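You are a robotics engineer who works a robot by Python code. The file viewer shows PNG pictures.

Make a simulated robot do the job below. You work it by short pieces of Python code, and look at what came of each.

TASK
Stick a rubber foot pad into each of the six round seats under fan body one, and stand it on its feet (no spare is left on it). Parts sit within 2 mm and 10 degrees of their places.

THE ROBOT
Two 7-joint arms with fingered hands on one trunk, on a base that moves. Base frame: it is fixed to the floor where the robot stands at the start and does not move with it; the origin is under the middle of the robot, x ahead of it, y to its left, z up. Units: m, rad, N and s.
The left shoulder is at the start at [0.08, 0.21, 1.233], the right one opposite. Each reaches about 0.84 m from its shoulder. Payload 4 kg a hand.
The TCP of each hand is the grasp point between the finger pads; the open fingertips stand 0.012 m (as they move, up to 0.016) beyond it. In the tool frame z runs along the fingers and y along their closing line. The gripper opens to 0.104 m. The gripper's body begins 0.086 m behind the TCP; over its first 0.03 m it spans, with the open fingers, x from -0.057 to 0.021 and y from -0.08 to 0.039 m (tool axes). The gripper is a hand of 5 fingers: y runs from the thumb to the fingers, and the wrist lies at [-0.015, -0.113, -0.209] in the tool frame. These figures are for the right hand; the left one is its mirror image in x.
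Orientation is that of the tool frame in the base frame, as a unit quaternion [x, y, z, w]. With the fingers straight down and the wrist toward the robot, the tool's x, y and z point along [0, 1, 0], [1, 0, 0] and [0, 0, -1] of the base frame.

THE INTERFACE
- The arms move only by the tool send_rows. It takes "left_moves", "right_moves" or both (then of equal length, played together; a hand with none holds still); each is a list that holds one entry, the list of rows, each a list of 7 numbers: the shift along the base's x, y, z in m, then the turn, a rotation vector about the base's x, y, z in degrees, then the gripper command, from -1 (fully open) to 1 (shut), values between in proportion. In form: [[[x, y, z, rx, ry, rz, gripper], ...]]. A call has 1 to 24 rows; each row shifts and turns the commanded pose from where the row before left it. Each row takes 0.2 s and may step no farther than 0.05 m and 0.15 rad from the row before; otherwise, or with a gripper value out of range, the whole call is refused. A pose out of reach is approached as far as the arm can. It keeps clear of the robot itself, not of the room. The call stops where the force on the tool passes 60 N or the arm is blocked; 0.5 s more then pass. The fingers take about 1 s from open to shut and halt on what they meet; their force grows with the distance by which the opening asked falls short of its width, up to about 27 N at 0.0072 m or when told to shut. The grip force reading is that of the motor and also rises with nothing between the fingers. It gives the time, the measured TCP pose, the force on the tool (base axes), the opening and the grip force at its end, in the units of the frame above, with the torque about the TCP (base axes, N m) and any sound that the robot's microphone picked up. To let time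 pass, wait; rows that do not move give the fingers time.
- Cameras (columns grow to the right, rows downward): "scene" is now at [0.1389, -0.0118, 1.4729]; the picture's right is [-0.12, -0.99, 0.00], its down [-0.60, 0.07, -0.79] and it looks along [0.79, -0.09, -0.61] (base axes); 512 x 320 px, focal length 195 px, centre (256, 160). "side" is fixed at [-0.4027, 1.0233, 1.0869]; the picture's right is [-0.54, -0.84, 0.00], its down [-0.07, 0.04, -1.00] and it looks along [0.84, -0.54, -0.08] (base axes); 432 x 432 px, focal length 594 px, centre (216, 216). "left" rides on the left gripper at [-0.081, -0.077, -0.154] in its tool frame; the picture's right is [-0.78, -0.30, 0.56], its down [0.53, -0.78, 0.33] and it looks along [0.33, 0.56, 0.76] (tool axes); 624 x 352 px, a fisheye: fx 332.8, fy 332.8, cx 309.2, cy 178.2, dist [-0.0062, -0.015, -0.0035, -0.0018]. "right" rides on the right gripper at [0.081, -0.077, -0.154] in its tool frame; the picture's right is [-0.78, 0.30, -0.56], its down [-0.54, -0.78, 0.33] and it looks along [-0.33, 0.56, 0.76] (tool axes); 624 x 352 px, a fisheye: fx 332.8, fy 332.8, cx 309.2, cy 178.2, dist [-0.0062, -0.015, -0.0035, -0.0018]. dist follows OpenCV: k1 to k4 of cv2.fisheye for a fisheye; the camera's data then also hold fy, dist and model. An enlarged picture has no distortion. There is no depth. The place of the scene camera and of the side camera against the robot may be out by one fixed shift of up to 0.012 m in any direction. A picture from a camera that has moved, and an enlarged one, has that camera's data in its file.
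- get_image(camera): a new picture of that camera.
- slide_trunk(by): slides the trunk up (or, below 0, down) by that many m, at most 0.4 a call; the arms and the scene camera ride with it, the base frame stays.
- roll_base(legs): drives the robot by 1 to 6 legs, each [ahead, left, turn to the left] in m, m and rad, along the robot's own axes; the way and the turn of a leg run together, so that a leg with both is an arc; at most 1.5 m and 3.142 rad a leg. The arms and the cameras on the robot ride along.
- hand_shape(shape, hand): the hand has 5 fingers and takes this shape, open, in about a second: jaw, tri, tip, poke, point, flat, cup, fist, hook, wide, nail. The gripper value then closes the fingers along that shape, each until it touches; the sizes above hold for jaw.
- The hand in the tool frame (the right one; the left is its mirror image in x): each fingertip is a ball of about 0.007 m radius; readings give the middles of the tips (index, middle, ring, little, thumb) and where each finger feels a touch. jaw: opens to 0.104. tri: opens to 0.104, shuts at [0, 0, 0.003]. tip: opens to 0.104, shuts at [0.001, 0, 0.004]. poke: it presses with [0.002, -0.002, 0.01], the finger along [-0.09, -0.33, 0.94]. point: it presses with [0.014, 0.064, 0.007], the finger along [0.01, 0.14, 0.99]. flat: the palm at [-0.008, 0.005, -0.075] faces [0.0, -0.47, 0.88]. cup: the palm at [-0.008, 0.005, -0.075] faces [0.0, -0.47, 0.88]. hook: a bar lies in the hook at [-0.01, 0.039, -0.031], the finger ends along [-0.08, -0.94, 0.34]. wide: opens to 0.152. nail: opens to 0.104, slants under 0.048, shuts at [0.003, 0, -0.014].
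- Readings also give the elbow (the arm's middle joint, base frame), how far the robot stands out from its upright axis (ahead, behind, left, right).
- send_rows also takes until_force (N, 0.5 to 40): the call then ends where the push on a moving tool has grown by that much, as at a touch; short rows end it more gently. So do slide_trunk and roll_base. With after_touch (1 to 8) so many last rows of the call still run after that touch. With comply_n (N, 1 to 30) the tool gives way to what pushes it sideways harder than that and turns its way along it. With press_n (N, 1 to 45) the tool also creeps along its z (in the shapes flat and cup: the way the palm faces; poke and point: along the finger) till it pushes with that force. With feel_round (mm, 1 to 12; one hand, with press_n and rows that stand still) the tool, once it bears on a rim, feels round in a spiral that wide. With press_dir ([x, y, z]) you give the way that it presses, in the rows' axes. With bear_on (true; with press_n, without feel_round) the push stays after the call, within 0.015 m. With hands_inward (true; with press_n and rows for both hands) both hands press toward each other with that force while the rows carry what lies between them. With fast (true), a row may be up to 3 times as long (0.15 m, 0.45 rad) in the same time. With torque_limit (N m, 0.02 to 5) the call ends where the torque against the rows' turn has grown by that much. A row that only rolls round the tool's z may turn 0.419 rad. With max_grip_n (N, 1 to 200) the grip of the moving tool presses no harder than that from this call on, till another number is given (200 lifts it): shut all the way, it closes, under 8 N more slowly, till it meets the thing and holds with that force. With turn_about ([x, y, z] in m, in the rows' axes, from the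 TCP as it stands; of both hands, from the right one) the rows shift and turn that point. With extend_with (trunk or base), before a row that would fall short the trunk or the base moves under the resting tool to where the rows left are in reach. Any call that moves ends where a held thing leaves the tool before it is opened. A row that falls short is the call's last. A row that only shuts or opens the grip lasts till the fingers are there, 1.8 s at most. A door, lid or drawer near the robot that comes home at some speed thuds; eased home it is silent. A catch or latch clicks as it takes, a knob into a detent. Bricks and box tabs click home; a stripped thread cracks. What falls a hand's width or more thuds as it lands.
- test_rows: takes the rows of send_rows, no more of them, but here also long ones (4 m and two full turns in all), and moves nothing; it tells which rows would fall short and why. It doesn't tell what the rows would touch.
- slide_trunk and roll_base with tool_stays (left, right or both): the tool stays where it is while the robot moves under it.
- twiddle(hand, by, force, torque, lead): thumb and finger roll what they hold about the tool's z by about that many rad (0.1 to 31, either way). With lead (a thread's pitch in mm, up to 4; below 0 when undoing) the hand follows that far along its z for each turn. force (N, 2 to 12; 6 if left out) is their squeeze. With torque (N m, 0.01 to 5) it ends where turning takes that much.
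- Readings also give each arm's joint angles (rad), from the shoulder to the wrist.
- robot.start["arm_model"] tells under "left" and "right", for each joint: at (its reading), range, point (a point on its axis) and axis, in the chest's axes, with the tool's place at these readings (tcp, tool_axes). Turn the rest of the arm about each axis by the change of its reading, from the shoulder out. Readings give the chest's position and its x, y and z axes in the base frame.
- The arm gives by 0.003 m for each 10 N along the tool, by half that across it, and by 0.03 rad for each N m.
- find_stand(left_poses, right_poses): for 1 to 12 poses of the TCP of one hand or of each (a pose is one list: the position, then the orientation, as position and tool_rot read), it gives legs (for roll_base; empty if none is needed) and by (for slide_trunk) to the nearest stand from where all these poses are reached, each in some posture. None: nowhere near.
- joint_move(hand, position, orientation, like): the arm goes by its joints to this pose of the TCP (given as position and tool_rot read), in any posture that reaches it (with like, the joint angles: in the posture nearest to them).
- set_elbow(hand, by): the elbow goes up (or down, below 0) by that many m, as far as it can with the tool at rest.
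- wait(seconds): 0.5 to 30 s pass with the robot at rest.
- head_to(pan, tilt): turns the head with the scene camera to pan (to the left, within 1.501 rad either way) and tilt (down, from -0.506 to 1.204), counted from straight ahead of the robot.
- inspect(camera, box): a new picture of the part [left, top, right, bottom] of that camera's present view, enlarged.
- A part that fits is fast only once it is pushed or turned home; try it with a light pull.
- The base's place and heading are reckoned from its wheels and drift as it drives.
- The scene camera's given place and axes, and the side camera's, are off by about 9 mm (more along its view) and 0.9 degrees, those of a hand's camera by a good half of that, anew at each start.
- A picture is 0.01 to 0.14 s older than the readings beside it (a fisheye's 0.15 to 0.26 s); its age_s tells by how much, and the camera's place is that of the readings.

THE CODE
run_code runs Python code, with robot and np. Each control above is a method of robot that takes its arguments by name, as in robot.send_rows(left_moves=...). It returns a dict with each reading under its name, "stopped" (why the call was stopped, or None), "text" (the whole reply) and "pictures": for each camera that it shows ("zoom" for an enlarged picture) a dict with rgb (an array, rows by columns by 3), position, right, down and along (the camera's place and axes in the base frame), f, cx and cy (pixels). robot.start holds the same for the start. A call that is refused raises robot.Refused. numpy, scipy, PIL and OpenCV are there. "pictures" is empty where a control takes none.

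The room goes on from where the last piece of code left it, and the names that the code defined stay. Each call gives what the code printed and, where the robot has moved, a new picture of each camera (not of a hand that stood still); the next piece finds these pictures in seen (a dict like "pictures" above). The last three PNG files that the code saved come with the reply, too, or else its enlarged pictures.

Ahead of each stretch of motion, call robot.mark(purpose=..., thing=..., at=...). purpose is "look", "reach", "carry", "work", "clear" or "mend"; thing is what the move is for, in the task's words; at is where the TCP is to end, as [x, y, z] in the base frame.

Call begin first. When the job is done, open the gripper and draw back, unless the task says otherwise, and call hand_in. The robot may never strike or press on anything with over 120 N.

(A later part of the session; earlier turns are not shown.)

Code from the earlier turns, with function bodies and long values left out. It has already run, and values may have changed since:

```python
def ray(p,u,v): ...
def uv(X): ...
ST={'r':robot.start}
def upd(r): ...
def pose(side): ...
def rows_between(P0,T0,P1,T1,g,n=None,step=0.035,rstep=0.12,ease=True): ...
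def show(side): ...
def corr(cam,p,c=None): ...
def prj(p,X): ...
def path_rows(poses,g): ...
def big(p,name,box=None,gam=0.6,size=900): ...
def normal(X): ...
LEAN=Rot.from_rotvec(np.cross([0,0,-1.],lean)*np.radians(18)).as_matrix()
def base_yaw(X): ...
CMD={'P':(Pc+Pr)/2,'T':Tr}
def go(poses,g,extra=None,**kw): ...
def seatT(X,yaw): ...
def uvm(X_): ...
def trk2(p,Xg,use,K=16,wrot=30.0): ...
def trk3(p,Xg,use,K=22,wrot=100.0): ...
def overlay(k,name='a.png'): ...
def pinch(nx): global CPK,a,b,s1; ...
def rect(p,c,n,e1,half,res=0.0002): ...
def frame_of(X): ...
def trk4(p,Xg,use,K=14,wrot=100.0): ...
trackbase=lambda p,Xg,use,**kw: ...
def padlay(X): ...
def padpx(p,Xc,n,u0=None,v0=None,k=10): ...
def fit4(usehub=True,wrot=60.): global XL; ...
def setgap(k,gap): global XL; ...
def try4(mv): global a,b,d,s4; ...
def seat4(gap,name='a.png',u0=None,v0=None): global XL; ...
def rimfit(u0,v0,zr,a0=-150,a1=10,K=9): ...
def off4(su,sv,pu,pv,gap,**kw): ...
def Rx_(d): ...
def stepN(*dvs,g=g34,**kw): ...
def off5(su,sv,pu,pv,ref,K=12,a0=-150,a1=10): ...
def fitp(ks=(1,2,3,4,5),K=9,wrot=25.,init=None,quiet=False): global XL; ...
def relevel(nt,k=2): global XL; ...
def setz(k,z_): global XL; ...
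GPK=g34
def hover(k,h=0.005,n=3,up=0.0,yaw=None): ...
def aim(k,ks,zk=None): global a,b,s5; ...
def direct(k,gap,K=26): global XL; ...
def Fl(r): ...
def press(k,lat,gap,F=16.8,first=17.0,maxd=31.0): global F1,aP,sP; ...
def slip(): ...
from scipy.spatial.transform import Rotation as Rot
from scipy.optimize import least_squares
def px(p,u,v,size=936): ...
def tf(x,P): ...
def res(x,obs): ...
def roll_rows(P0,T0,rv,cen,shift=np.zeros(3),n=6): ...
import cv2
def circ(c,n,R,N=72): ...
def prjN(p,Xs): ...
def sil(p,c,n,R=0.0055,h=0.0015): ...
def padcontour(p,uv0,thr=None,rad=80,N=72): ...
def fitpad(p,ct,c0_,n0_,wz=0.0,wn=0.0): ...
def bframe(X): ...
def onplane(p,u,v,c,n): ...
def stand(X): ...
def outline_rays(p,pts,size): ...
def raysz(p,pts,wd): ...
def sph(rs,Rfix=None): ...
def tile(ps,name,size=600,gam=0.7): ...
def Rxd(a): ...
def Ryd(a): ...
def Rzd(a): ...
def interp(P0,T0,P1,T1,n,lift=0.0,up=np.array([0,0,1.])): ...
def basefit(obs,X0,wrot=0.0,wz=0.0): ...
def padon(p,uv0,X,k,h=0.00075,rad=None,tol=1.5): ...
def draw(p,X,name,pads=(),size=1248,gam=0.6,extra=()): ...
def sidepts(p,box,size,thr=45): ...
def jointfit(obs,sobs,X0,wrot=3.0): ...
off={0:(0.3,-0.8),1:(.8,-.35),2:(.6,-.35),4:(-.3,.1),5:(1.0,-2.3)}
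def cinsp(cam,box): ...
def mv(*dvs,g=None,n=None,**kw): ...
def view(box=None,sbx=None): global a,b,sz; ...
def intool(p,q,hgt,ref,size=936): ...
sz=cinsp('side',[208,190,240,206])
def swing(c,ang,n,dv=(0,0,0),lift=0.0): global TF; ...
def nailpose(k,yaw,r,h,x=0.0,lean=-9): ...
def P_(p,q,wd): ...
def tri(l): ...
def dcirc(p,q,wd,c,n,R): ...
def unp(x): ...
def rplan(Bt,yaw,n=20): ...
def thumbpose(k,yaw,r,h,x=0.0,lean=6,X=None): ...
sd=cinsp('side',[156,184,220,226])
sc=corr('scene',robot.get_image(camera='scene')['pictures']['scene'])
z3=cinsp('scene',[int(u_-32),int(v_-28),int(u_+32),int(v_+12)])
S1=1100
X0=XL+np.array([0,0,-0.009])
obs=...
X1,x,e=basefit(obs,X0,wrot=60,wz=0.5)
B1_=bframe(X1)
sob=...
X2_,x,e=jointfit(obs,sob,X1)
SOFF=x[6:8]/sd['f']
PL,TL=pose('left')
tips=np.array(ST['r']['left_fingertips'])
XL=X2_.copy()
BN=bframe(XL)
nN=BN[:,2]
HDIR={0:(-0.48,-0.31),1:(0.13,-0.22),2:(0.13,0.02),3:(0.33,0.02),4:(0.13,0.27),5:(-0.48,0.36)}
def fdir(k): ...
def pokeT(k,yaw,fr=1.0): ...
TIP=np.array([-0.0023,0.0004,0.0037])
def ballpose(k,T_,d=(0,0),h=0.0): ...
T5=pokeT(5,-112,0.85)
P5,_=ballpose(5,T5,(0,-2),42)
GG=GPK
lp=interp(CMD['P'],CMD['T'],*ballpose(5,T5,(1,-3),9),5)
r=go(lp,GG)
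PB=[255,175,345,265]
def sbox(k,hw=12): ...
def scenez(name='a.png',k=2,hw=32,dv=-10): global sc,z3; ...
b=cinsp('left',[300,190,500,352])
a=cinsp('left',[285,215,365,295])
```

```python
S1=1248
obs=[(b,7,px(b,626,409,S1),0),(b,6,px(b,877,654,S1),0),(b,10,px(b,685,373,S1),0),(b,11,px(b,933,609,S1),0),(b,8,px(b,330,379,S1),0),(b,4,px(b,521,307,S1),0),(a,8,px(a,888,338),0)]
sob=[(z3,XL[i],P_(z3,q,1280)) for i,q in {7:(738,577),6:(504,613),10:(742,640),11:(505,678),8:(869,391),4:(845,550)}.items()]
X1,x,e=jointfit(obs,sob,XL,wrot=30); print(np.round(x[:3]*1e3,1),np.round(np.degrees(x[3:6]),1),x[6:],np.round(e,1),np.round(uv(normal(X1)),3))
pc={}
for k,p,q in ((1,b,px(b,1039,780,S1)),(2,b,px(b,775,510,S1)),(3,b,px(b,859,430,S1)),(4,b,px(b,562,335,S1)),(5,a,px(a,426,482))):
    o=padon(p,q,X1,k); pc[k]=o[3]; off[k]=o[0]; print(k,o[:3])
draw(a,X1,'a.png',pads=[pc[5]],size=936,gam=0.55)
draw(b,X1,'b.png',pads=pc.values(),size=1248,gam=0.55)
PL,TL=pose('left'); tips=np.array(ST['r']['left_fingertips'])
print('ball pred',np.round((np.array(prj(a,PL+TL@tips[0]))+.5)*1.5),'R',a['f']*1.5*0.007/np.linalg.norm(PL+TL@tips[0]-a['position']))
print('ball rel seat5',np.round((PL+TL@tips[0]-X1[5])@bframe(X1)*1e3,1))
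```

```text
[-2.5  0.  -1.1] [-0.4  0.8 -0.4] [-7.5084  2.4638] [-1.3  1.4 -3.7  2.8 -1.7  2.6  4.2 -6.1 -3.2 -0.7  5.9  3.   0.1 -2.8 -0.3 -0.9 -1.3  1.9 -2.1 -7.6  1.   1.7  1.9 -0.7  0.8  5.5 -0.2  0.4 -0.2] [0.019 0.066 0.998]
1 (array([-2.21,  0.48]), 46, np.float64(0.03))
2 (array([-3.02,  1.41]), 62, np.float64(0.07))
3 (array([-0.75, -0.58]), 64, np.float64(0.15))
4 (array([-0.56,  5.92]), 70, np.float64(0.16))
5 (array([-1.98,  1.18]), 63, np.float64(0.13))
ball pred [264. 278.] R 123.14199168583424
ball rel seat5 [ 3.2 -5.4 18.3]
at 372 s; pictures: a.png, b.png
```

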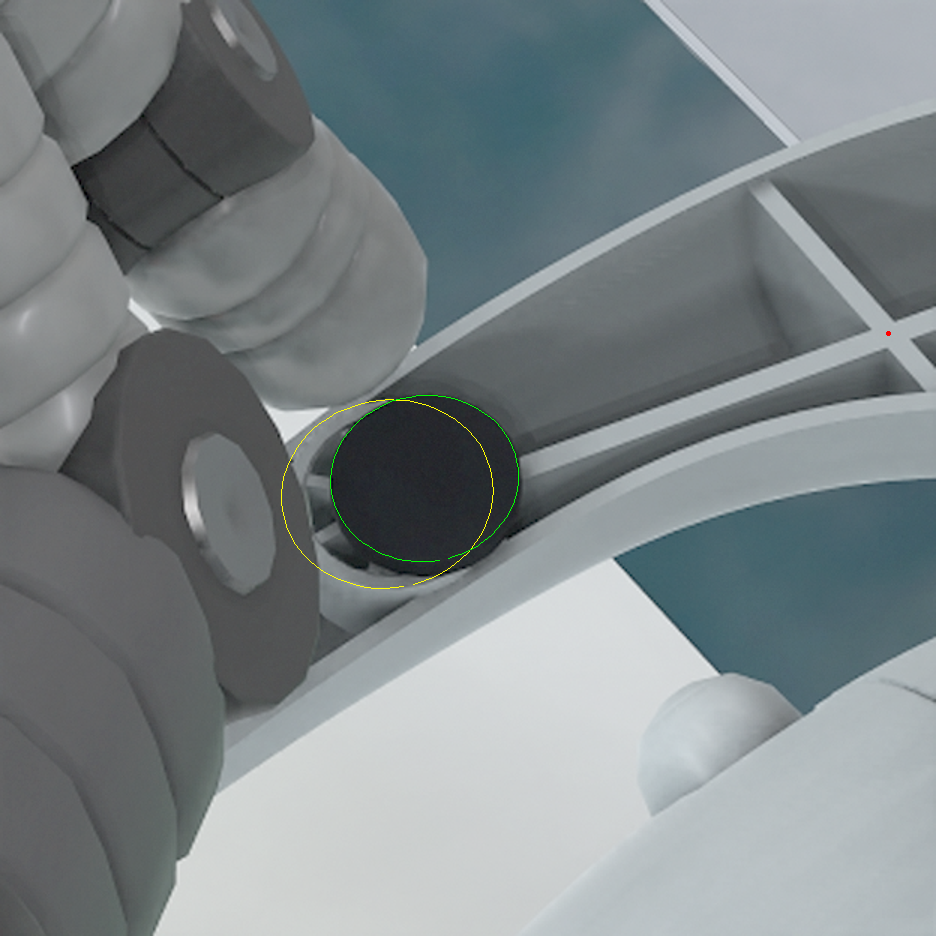

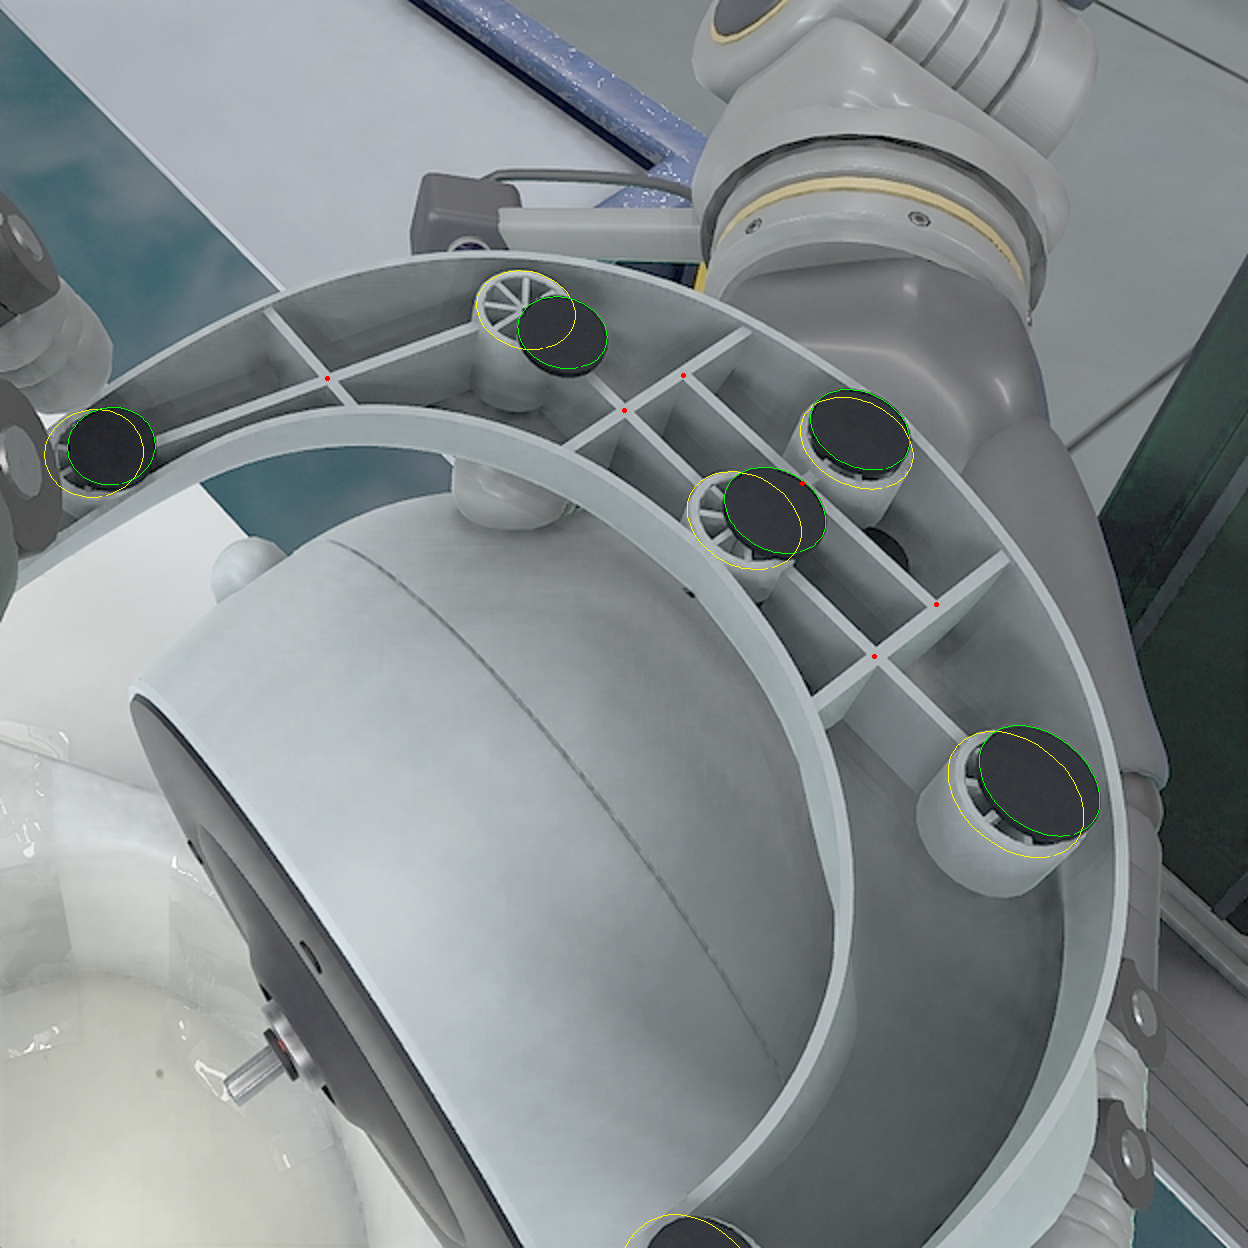

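```python
def relvec(l,X_):
    """l: (picture, pixel of the reference point X_, pixel of the ball's centre, shown width)"""
    def f(d):
        r=[]
        for p,q0,q1,wd in l:
            k=p['rgb'].shape[1]/wd; dist=np.linalg.norm(X_-p['position'])
            r+=list((np.array(prj(p,X_+d*1e-3))-np.array(prj(p,X_))-(np.array(q1)-q0)*k)*dist/p['f']*1e3)
        return r
    s_=least_squares(f,np.array([0,0,15.])); return s_.x,np.round(s_.fun,2)
XL=X1.copy(); BN=bframe(XL); nN=BN[:,2]; TF=np.c_[BN[:,0],BN[:,1],-nN]
top5=pc[5]+nN*0.00075
d,e=relvec([(a,(426,478),(303,286),936),(sz,(468,527),(478,343),864),(z3,(885,216),(909,147),1280)],top5)
print(np.round(d@BN,2),e)
BALLV=(top5+d*1e-3-PL)@TL; print(np.round(BALLV*1e3,1),tips[0])
```

```text
[ 2.96 -5.83 15.26] [ 0.31 -0.09 -0.22  0.16  0.22 -0.21]
[-2.8  0.7  5.7] [-0.0017  0.0011  0.0032]
at 372 s; pictures: none, as the robot has not moved
```

```python
TIP=BALLV.copy()
def ballgo(dvs,rx=0.0,**kw):
    c=CMD['P']+CMD['T']@TIP; T0_=CMD['T']; ps=[]
    for i,dv in enumerate(dvs,1):
        c=c+TF@np.array(dv,float)*1e-3; T_=T0_@Rxd(rx*min(1,i/max(1,len(dvs)-2))); ps.append((c-T_@TIP,T_))
    r=go(ps,GG,**kw)
    if r['stopped']: print('STOP',r['stopped'])
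    return r
robot.mark(purpose='mend',thing='foot pad 5 (centre on its seat)',at=[float(x) for x in ballpose(5,CMD['T'],(-8.4,5),0)[0]])
ballgo([(-2,1.8,0.3),(-4,3.6,0.7),(-4.3,3.9,1.5),(-2.3,2.1,2.5),(-0.5,0.4,2.5),(0,0,1.5)],rx=-8)
PB=[275,200,355,280]
def view3(k,hw=14):
    global z3
    view(box=PB)
    u_,v_=prj(sc,XL[k]); z3=cinsp('scene',[int(u_-hw),int(v_-2-hw*0.625),int(u_+hw),int(v_-2+hw*0.625)]); big(z3,'b.png',size=896)
view3(5)
```

```text
[1.028, 0.2051, 0.9717] F [0.02, 0.02, -0.29] op 0.0 touch None cmd err [-1.5  0.3 -0.3]
at 374 s; pictures: scene, left, side, a.png, c.png, b.png
```

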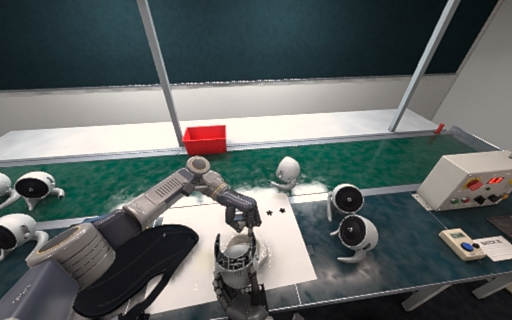

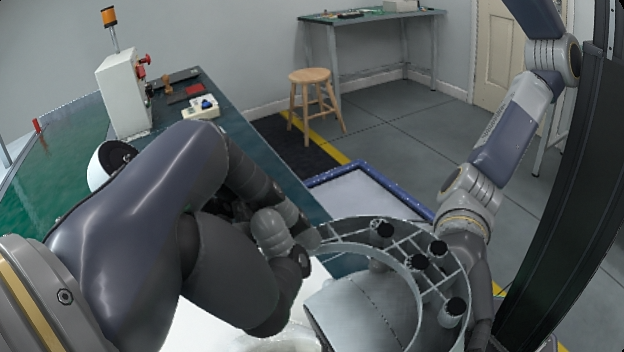

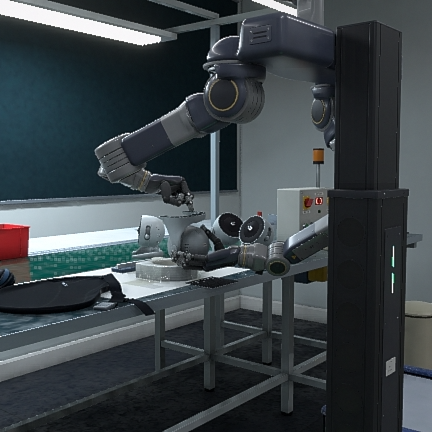

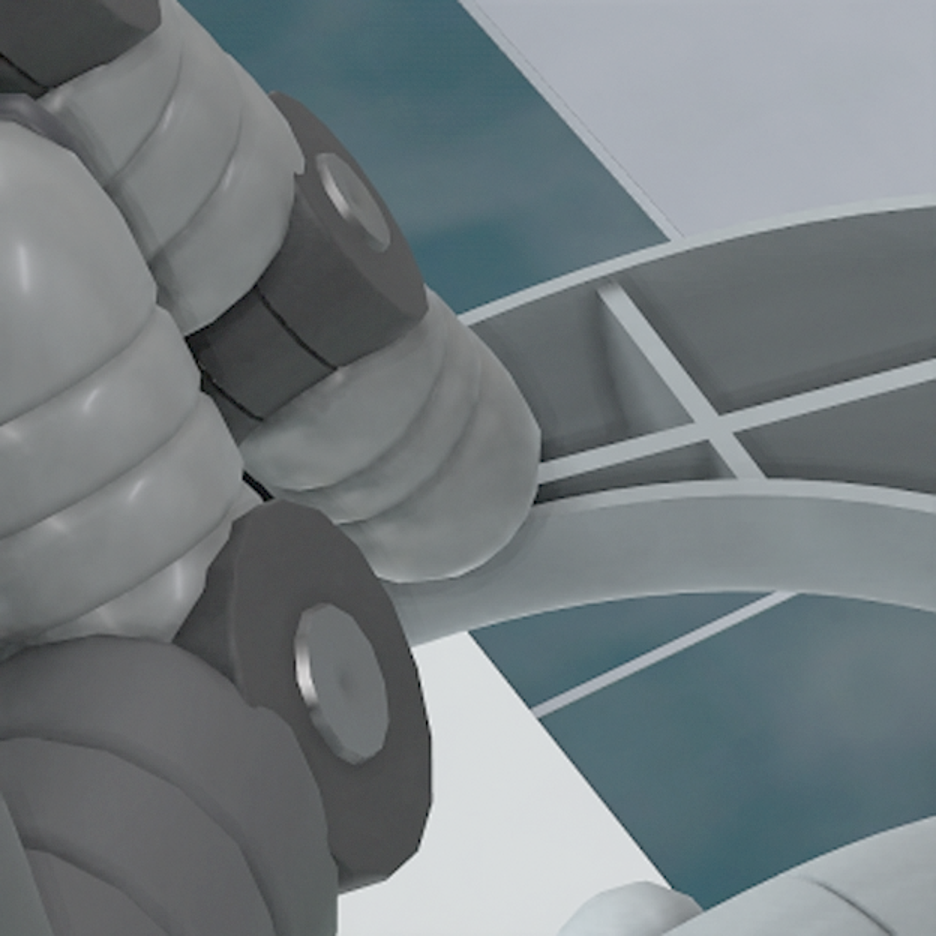

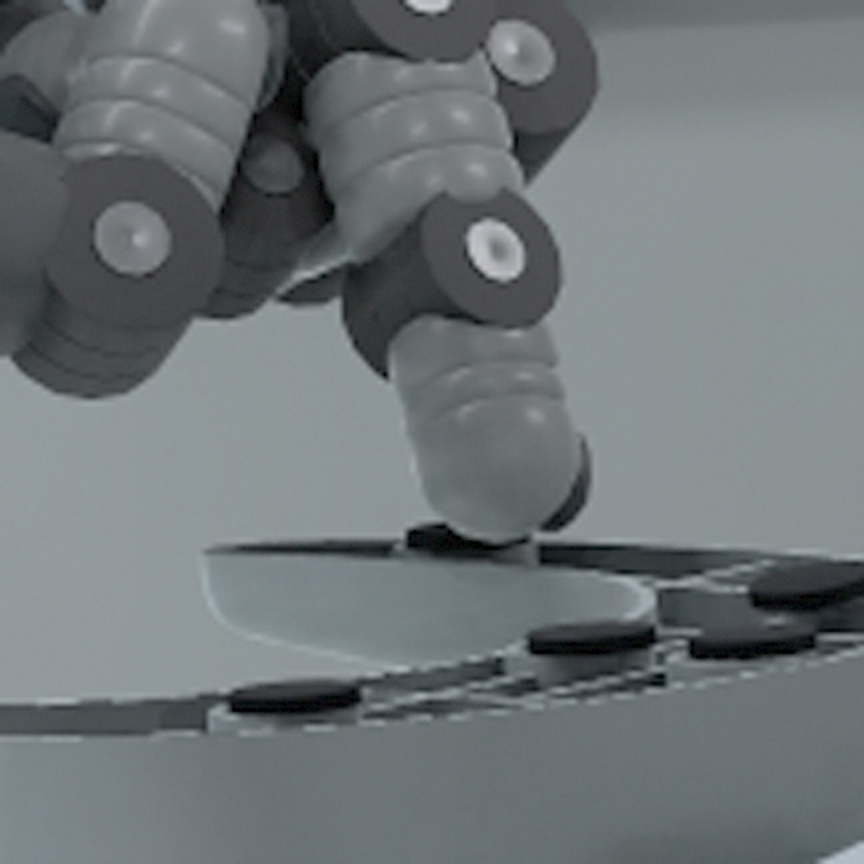

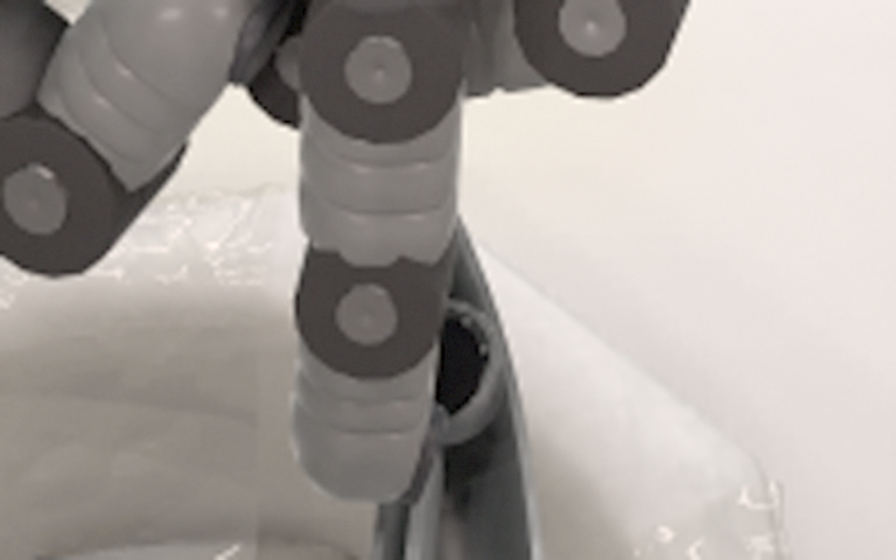

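```python
def toz(p_from,q,wd_from,p_to,wd_to,Xref):
    o,d_=ray(p_from,*P_(p_from,q,wd_from)); X_=o+d_/np.linalg.norm(d_)*np.linalg.norm(Xref-o)
    return (np.array(prj(p_to,X_))+.5)*wd_to/p_to['rgb'].shape[1]-.5
q=(np.array(prj(z3,top5))+np.array([-7.5,2.46])*z3['f']/1247+.5)*896/512; print('pad top in scene',q)
d,e=relvec([(sz,(466,528),(498,464),864),(z3,tuple(q),(365,428),896)],top5); print(np.round(d@BN,2),e)
PL,TL=pose('left'); print('kin',np.round((PL+TL@TIP-top5)@BN*1e3,2))
```

```text
pad top in scene [429.4001 367.5538]
[-10.     6.64   6.88] [-0.4  -0.16  0.27  0.27]
kin [-10.79   7.11   6.05]
at 374 s; pictures: none, as the robot has not moved
```

```python
ballgo([(0.2,-0.15,0.8),(0.4,-0.3,0.7),(0.6,-0.4,0),(0.6,-0.4,0),(0.5,-0.35,0)],until_force=1.3)
view3(5); PL,TL=pose('left'); print('kin',np.round((PL+TL@TIP-top5)@BN*1e3,2))
```

```text
[1.0316, 0.2036, 0.9718] F [-0.26, 0.0, 0.36] op 0.0 touch None cmd err [-0.8 -0.6 -1.8]
kin [-7.8   4.59  6.03]
at 376 s; pictures: scene, side, a.png, c.png, b.png
```

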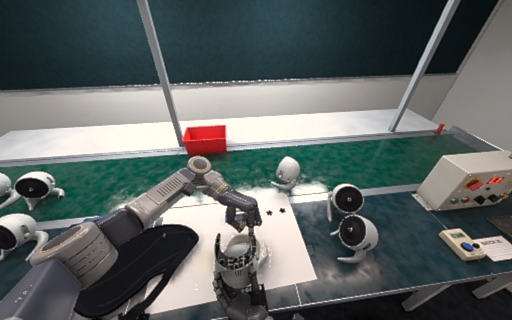

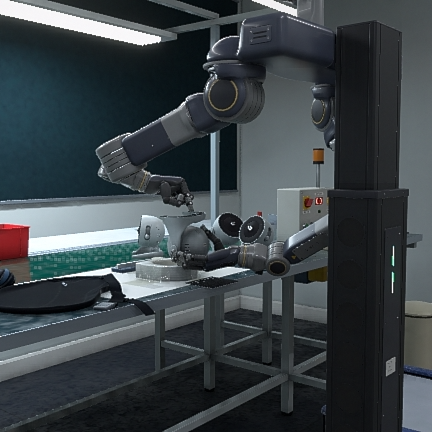

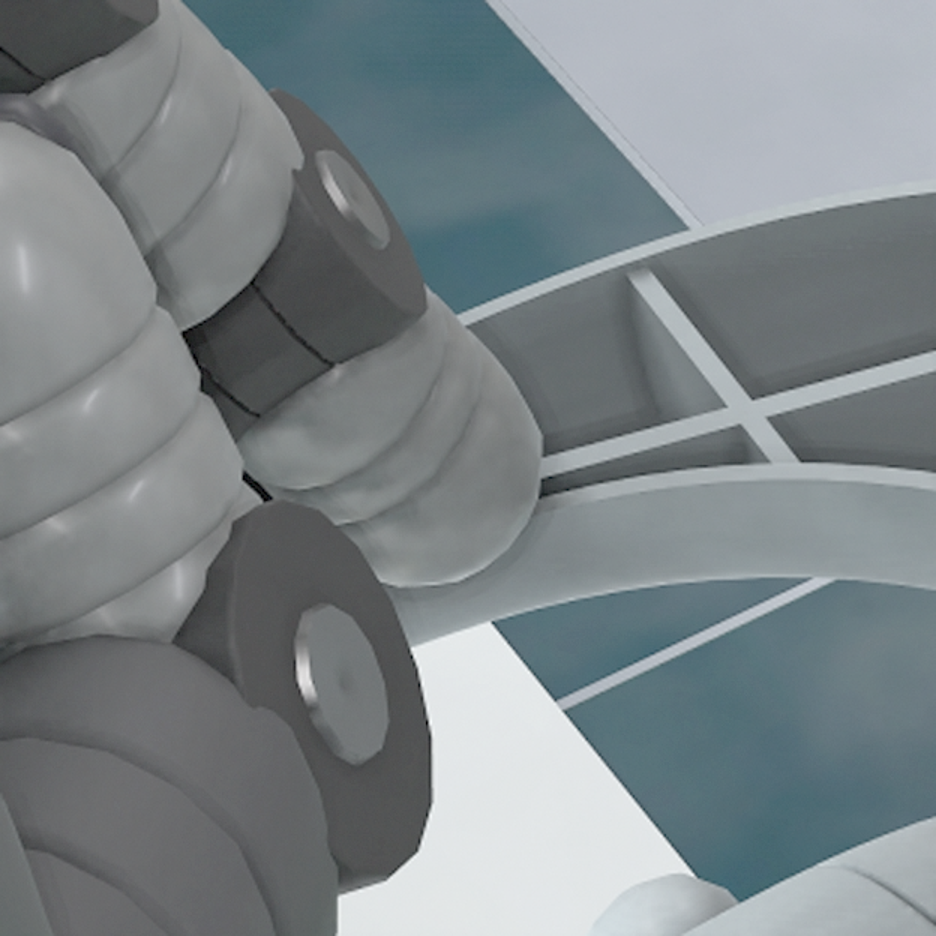

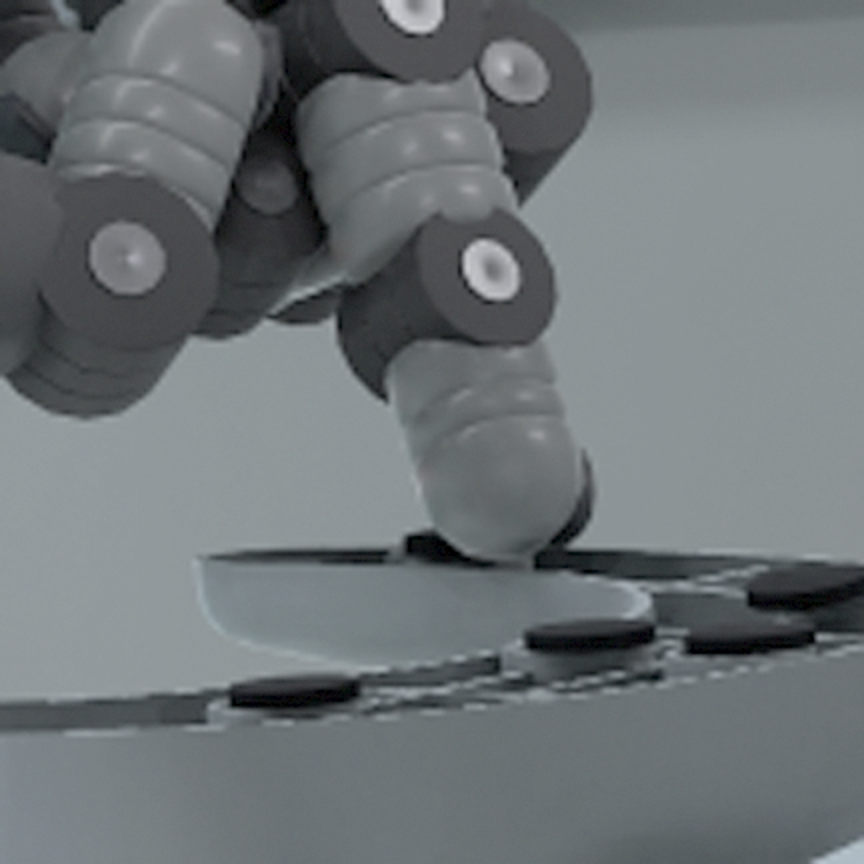

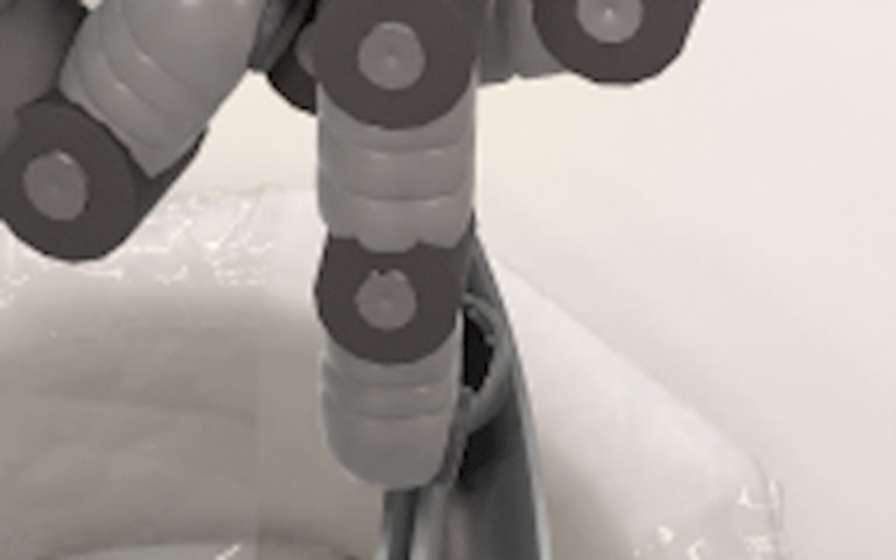

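```python
ballgo([(0.55,-0.35,-0.1),(0.55,-0.3,-0.15),(0,0,-0.4),(0,0,-0.4),(0,0,-0.5),(0,0,-1.0),(0.5,-0.3,-2.0),(2,-1.5,-1.5),(4,-3,-0.5),(2,-1.5,0)])
view3(5); PL,TL=pose('left'); print('kin',np.round((PL+TL@TIP-top5)@BN*1e3,2))
```

```text
[1.0409, 0.2004, 0.979] F [0.48, 0.43, 0.02] op 0.0 touch None cmd err [-2.6 -0.  -2.2]
kin [-0.02 -1.72 12.97]
at 379 s; pictures: scene, left, side, a.png, c.png, b.png
```

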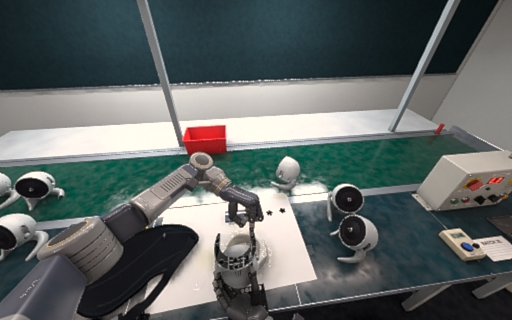

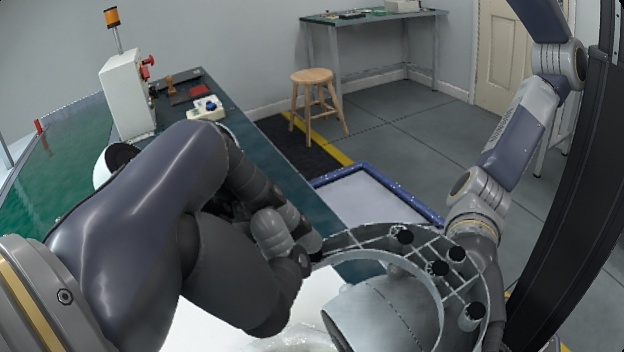

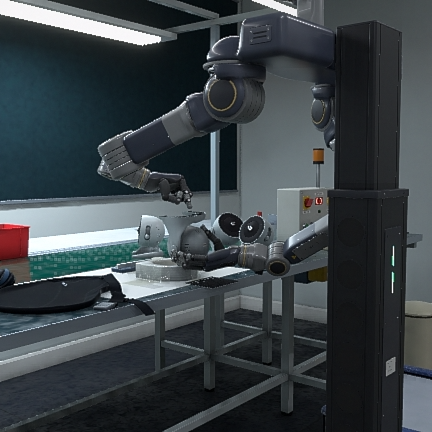

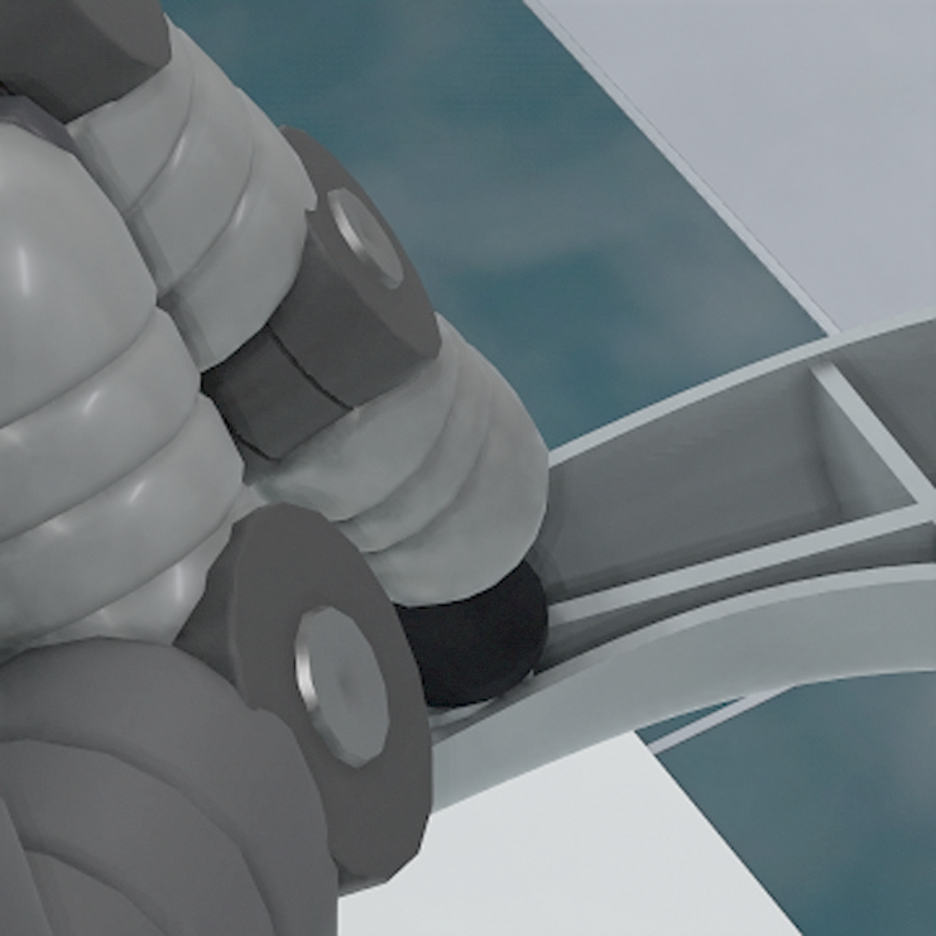

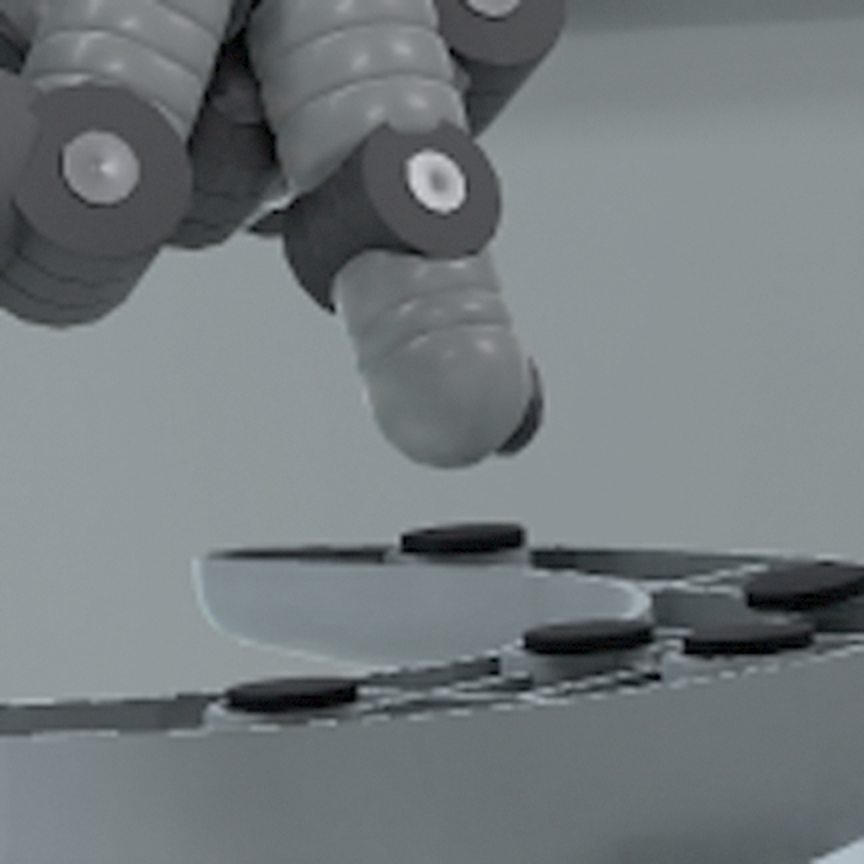

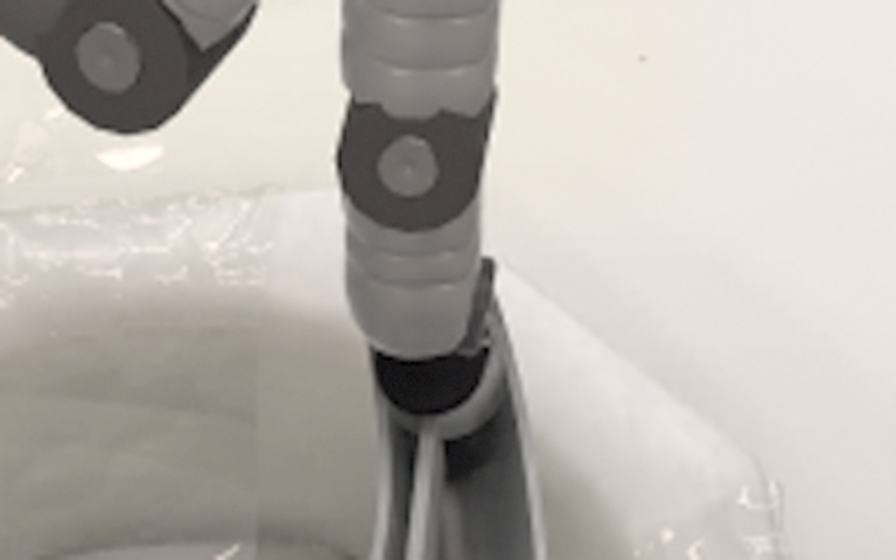

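```python
b=cinsp('left',[300,190,500,352]); big(b,'b.png',size=1248,gam=0.55)
a=cinsp('left',[290,215,370,295]); big(a,'a.png',size=936,gam=0.45)
show('left')
```

```text
left {'position': [1.0409, 0.2004, 0.979], 'tool_rot': [0.94, 0.013, -0.281, 0.192], 'wrist_force': [-0.4, -0.4, 0.0], 'mean force': [0.48, 0.43, 0.02], 'ft_torque': [0.0, -0.02, 0.0], 'opening': 0.0, 'grip_force': 0.1, 'shape': 'poke', 'fingertips': [[-0.0022, -0.0018, 0.0019], [0.0089, -0.0039, -0.047], [0.0257, -0.0074, -0.0548], [0.037, -0.0088, -0.0621], [-0.0054, -0.0026, -0.0411]], 'joint angles': [0.176, 1.19, -1.306, 0.757, 2.265, -1.651, -1.098], 'elbow': [0.8593, 0.4709, 1.1142]}
at 379 s; pictures: b.png, a.png
```

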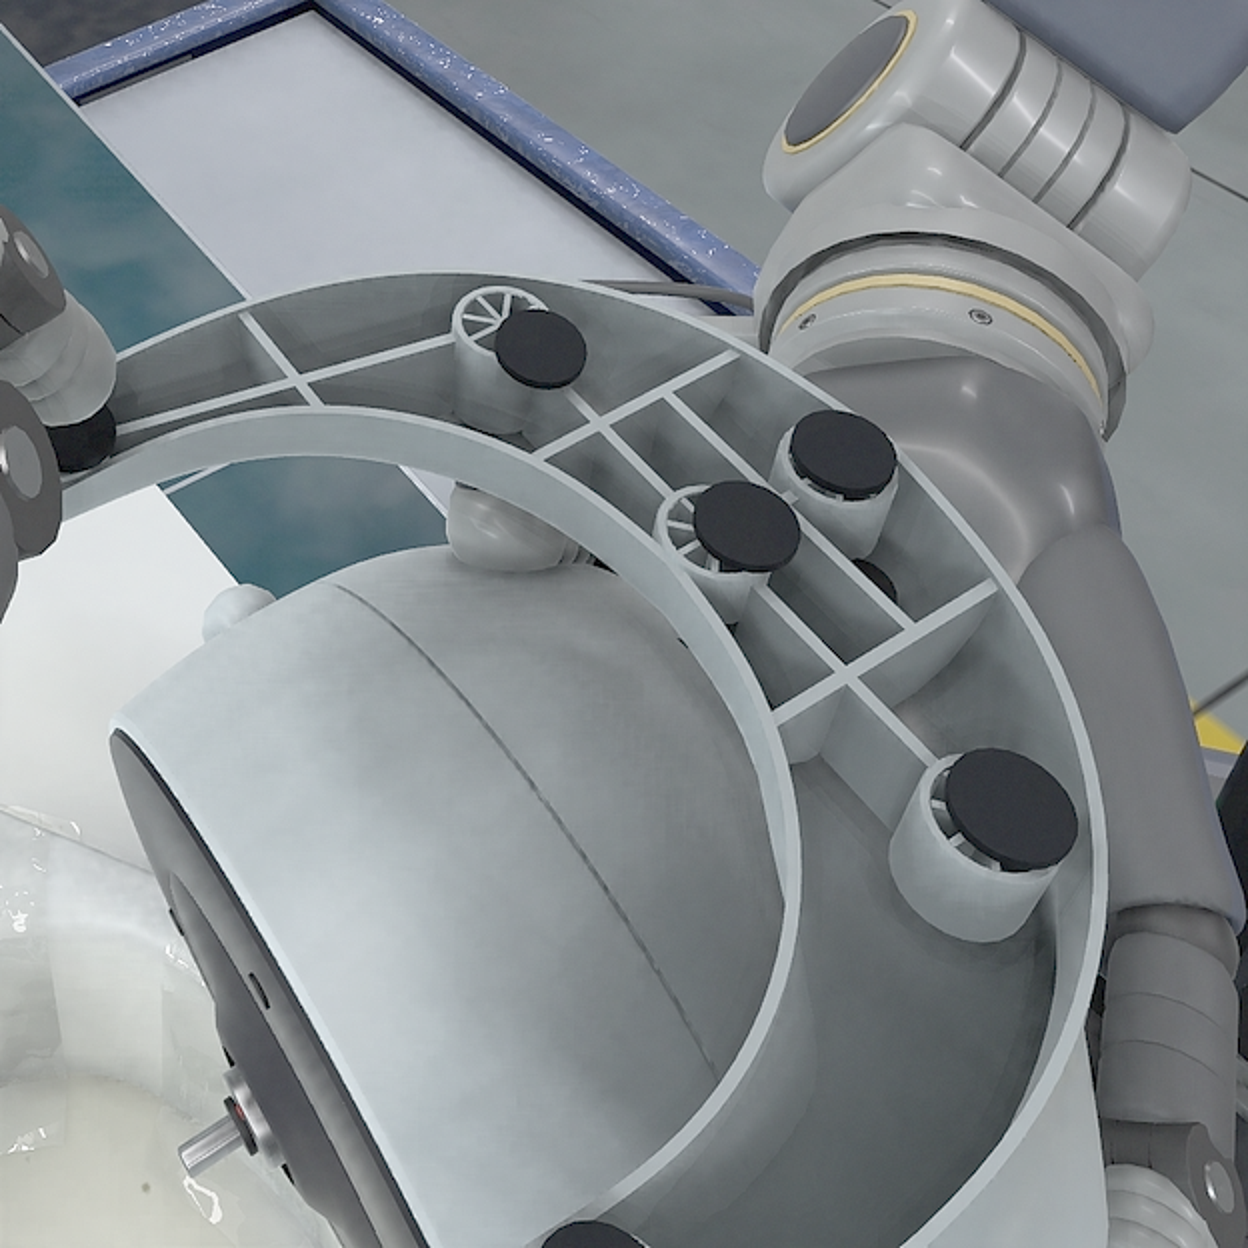

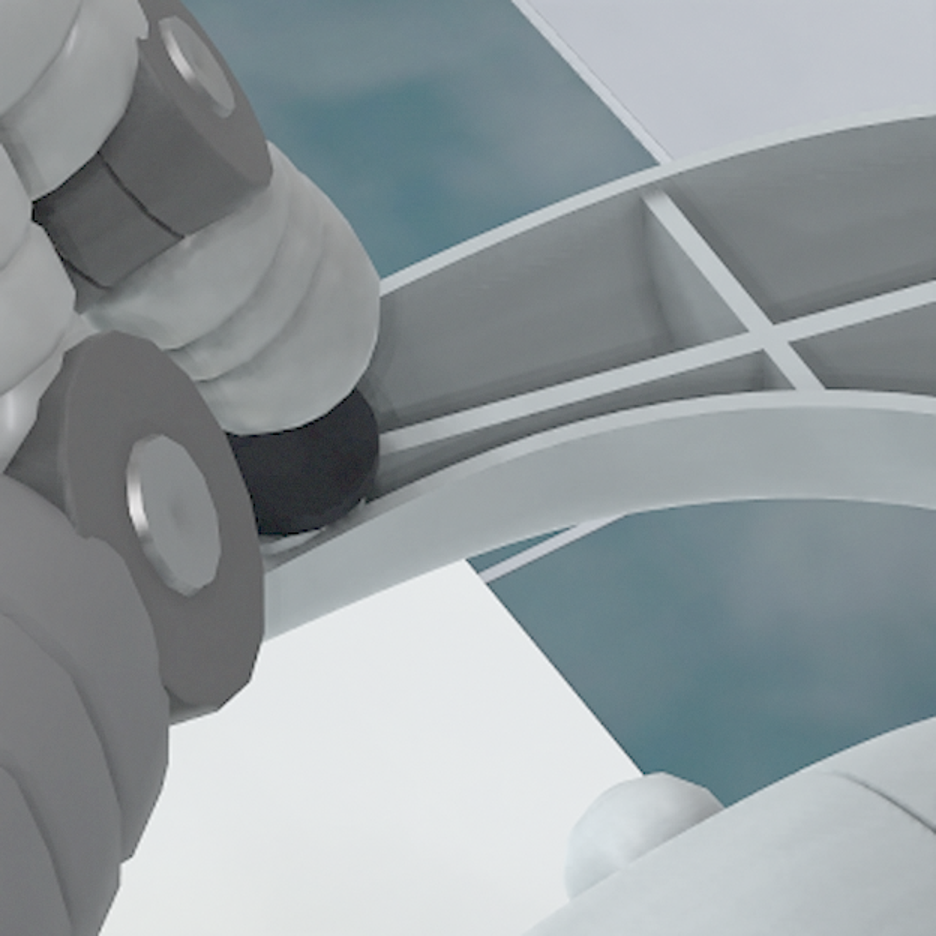

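```python
S1=1248
def edgefit(p,pts,wd,X,k):
    n=normal(X); B_=bframe(X); ct=np.array([P_(p,q,wd) for q in pts])
    f=lambda x:np.array([cv2.pointPolygonTest(sil(p,X[k]+B_@np.r_[x,0.75]*1e-3,n,R=0.00558),(float(u),float(v)),True) for u,v in ct])
    s_=least_squares(f,np.array(off[k],float),jac=lambda x:np.array([(f(x+e)-f(x-e))/(2*e.sum()) for e in np.eye(2)*.05]).T)
    return np.round(s_.x,2),np.round(s_.fun,1)
obs=[(b,7,px(b,599,425,S1),0),(b,6,px(b,847,674,S1),0),(b,10,px(b,665,392,S1),0),(b,11,px(b,913,629,S1),0),(b,8,px(b,298,378,S1),0),(b,4,px(b,501,318,S1),0),(a,8,px(a,768,336),0)]
X1,x,e=basefit(obs,XL,wrot=60,wz=0.5); print(np.round(x[:3]*1e3,1),np.round(np.degrees(x[3:]),1),np.round(e,2))
print(5,edgefit(a,[(360,390),(375,420),(380,460),(368,492),(340,520),(305,533),(270,536)],936,X1,5))
for k,q in ((1,(1011,803)),(2,(746,523)),(3,(843,450)),(4,(541,346))):
    o=padon(b,px(b,*q,S1),X1,k); print(k,o[:3])
```

```text
[ 2.3  0.3 -2.3] [-0.8 -0.6  0.9] [ 0.42 -1.42 -1.26  0.97 -0.96 -0.02  1.3  -1.1  -0.99  0.5   2.06  1.93 -0.52 -0.85 -0.86 -0.58  0.91 -1.16]
5 (array([-2.12,  1.18]), array([-0.5,  0.8, -0. , -0.1, -0.6,  0.3,  0.2]))
1 (array([-2.22,  0.34]), 48, np.float64(0.08))
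2 (array([-3.04,  1.26]), 62, np.float64(0.06))
3 (array([-0.75, -0.52]), 71, np.float64(0.2))
4 (array([-0.48,  6.18]), 70, np.float64(0.2))
at 379 s; pictures: none, as the robot has not moved
```

```python
XL=X1.copy(); BN=bframe(XL); nN=BN[:,2]; TF=np.c_[BN[:,0],BN[:,1],-nN]
tips=np.array(ST['r']['left_fingertips']); TIP=tips[0]+np.array([-0.0011,-0.0004,0.0025])*np.array([1,1,0.6])
T3=pokeT(3,-105,0.8)@Rxd(-5)
P3,_=ballpose(3,T3,(-0.8,-0.5),6.0)
robot.mark(purpose='work',thing='foot pad 3 (press firm)',at=[float(x) for x in ballpose(3,T3,(-0.8,-0.5),0)[0]])
lp=interp(CMD['P'],CMD['T'],P3,T3,10,lift=0.012)
rows=path_rows([(CMD['P'],CMD['T'])]+lp,GG); print(np.round(np.abs(np.array(rows)).max(0),3))
r=go(lp,GG); print(r['stopped'])
SBX=sbox(3); PB=[275,205,355,285]
view3(3); show('left')
```

```text
[0.014 0.003 0.004 0.276 6.104 1.251 0.346]
None
[0.9505, 0.2209, 0.9766] F [-0.37, -0.23, 0.0] op 0.0 touch None cmd err [-2.8 -0.4 -1.2]
left {'position': [0.9505, 0.2209, 0.9766], 'tool_rot': [0.98, 0.014, 0.067, 0.189], 'wrist_force': [0.0, -0.5, 0.4], 'mean force': [-0.37, -0.23, 0.0], 'ft_torque': [0.0, 0.0, 0.0], 'opening': 0.0, 'grip_force': 0.0, 'shape': 'poke', 'fingertips': [[-0.0022, -0.0018, 0.0019], [0.0089, -0.0039, -0.047], [0.0257, -0.0074, -0.0548], [0.037, -0.0088, -0.0621], [-0.0054, -0.0026, -0.0411]], 'joint angles': [0.911, 0.986, -1.511, 1.819, 1.857, -1.134, -1.18], 'elbow': [0.6912, 0.5669, 1.0642]}
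at 382 s; pictures: scene, left, side, a.png, c.png, b.png
```

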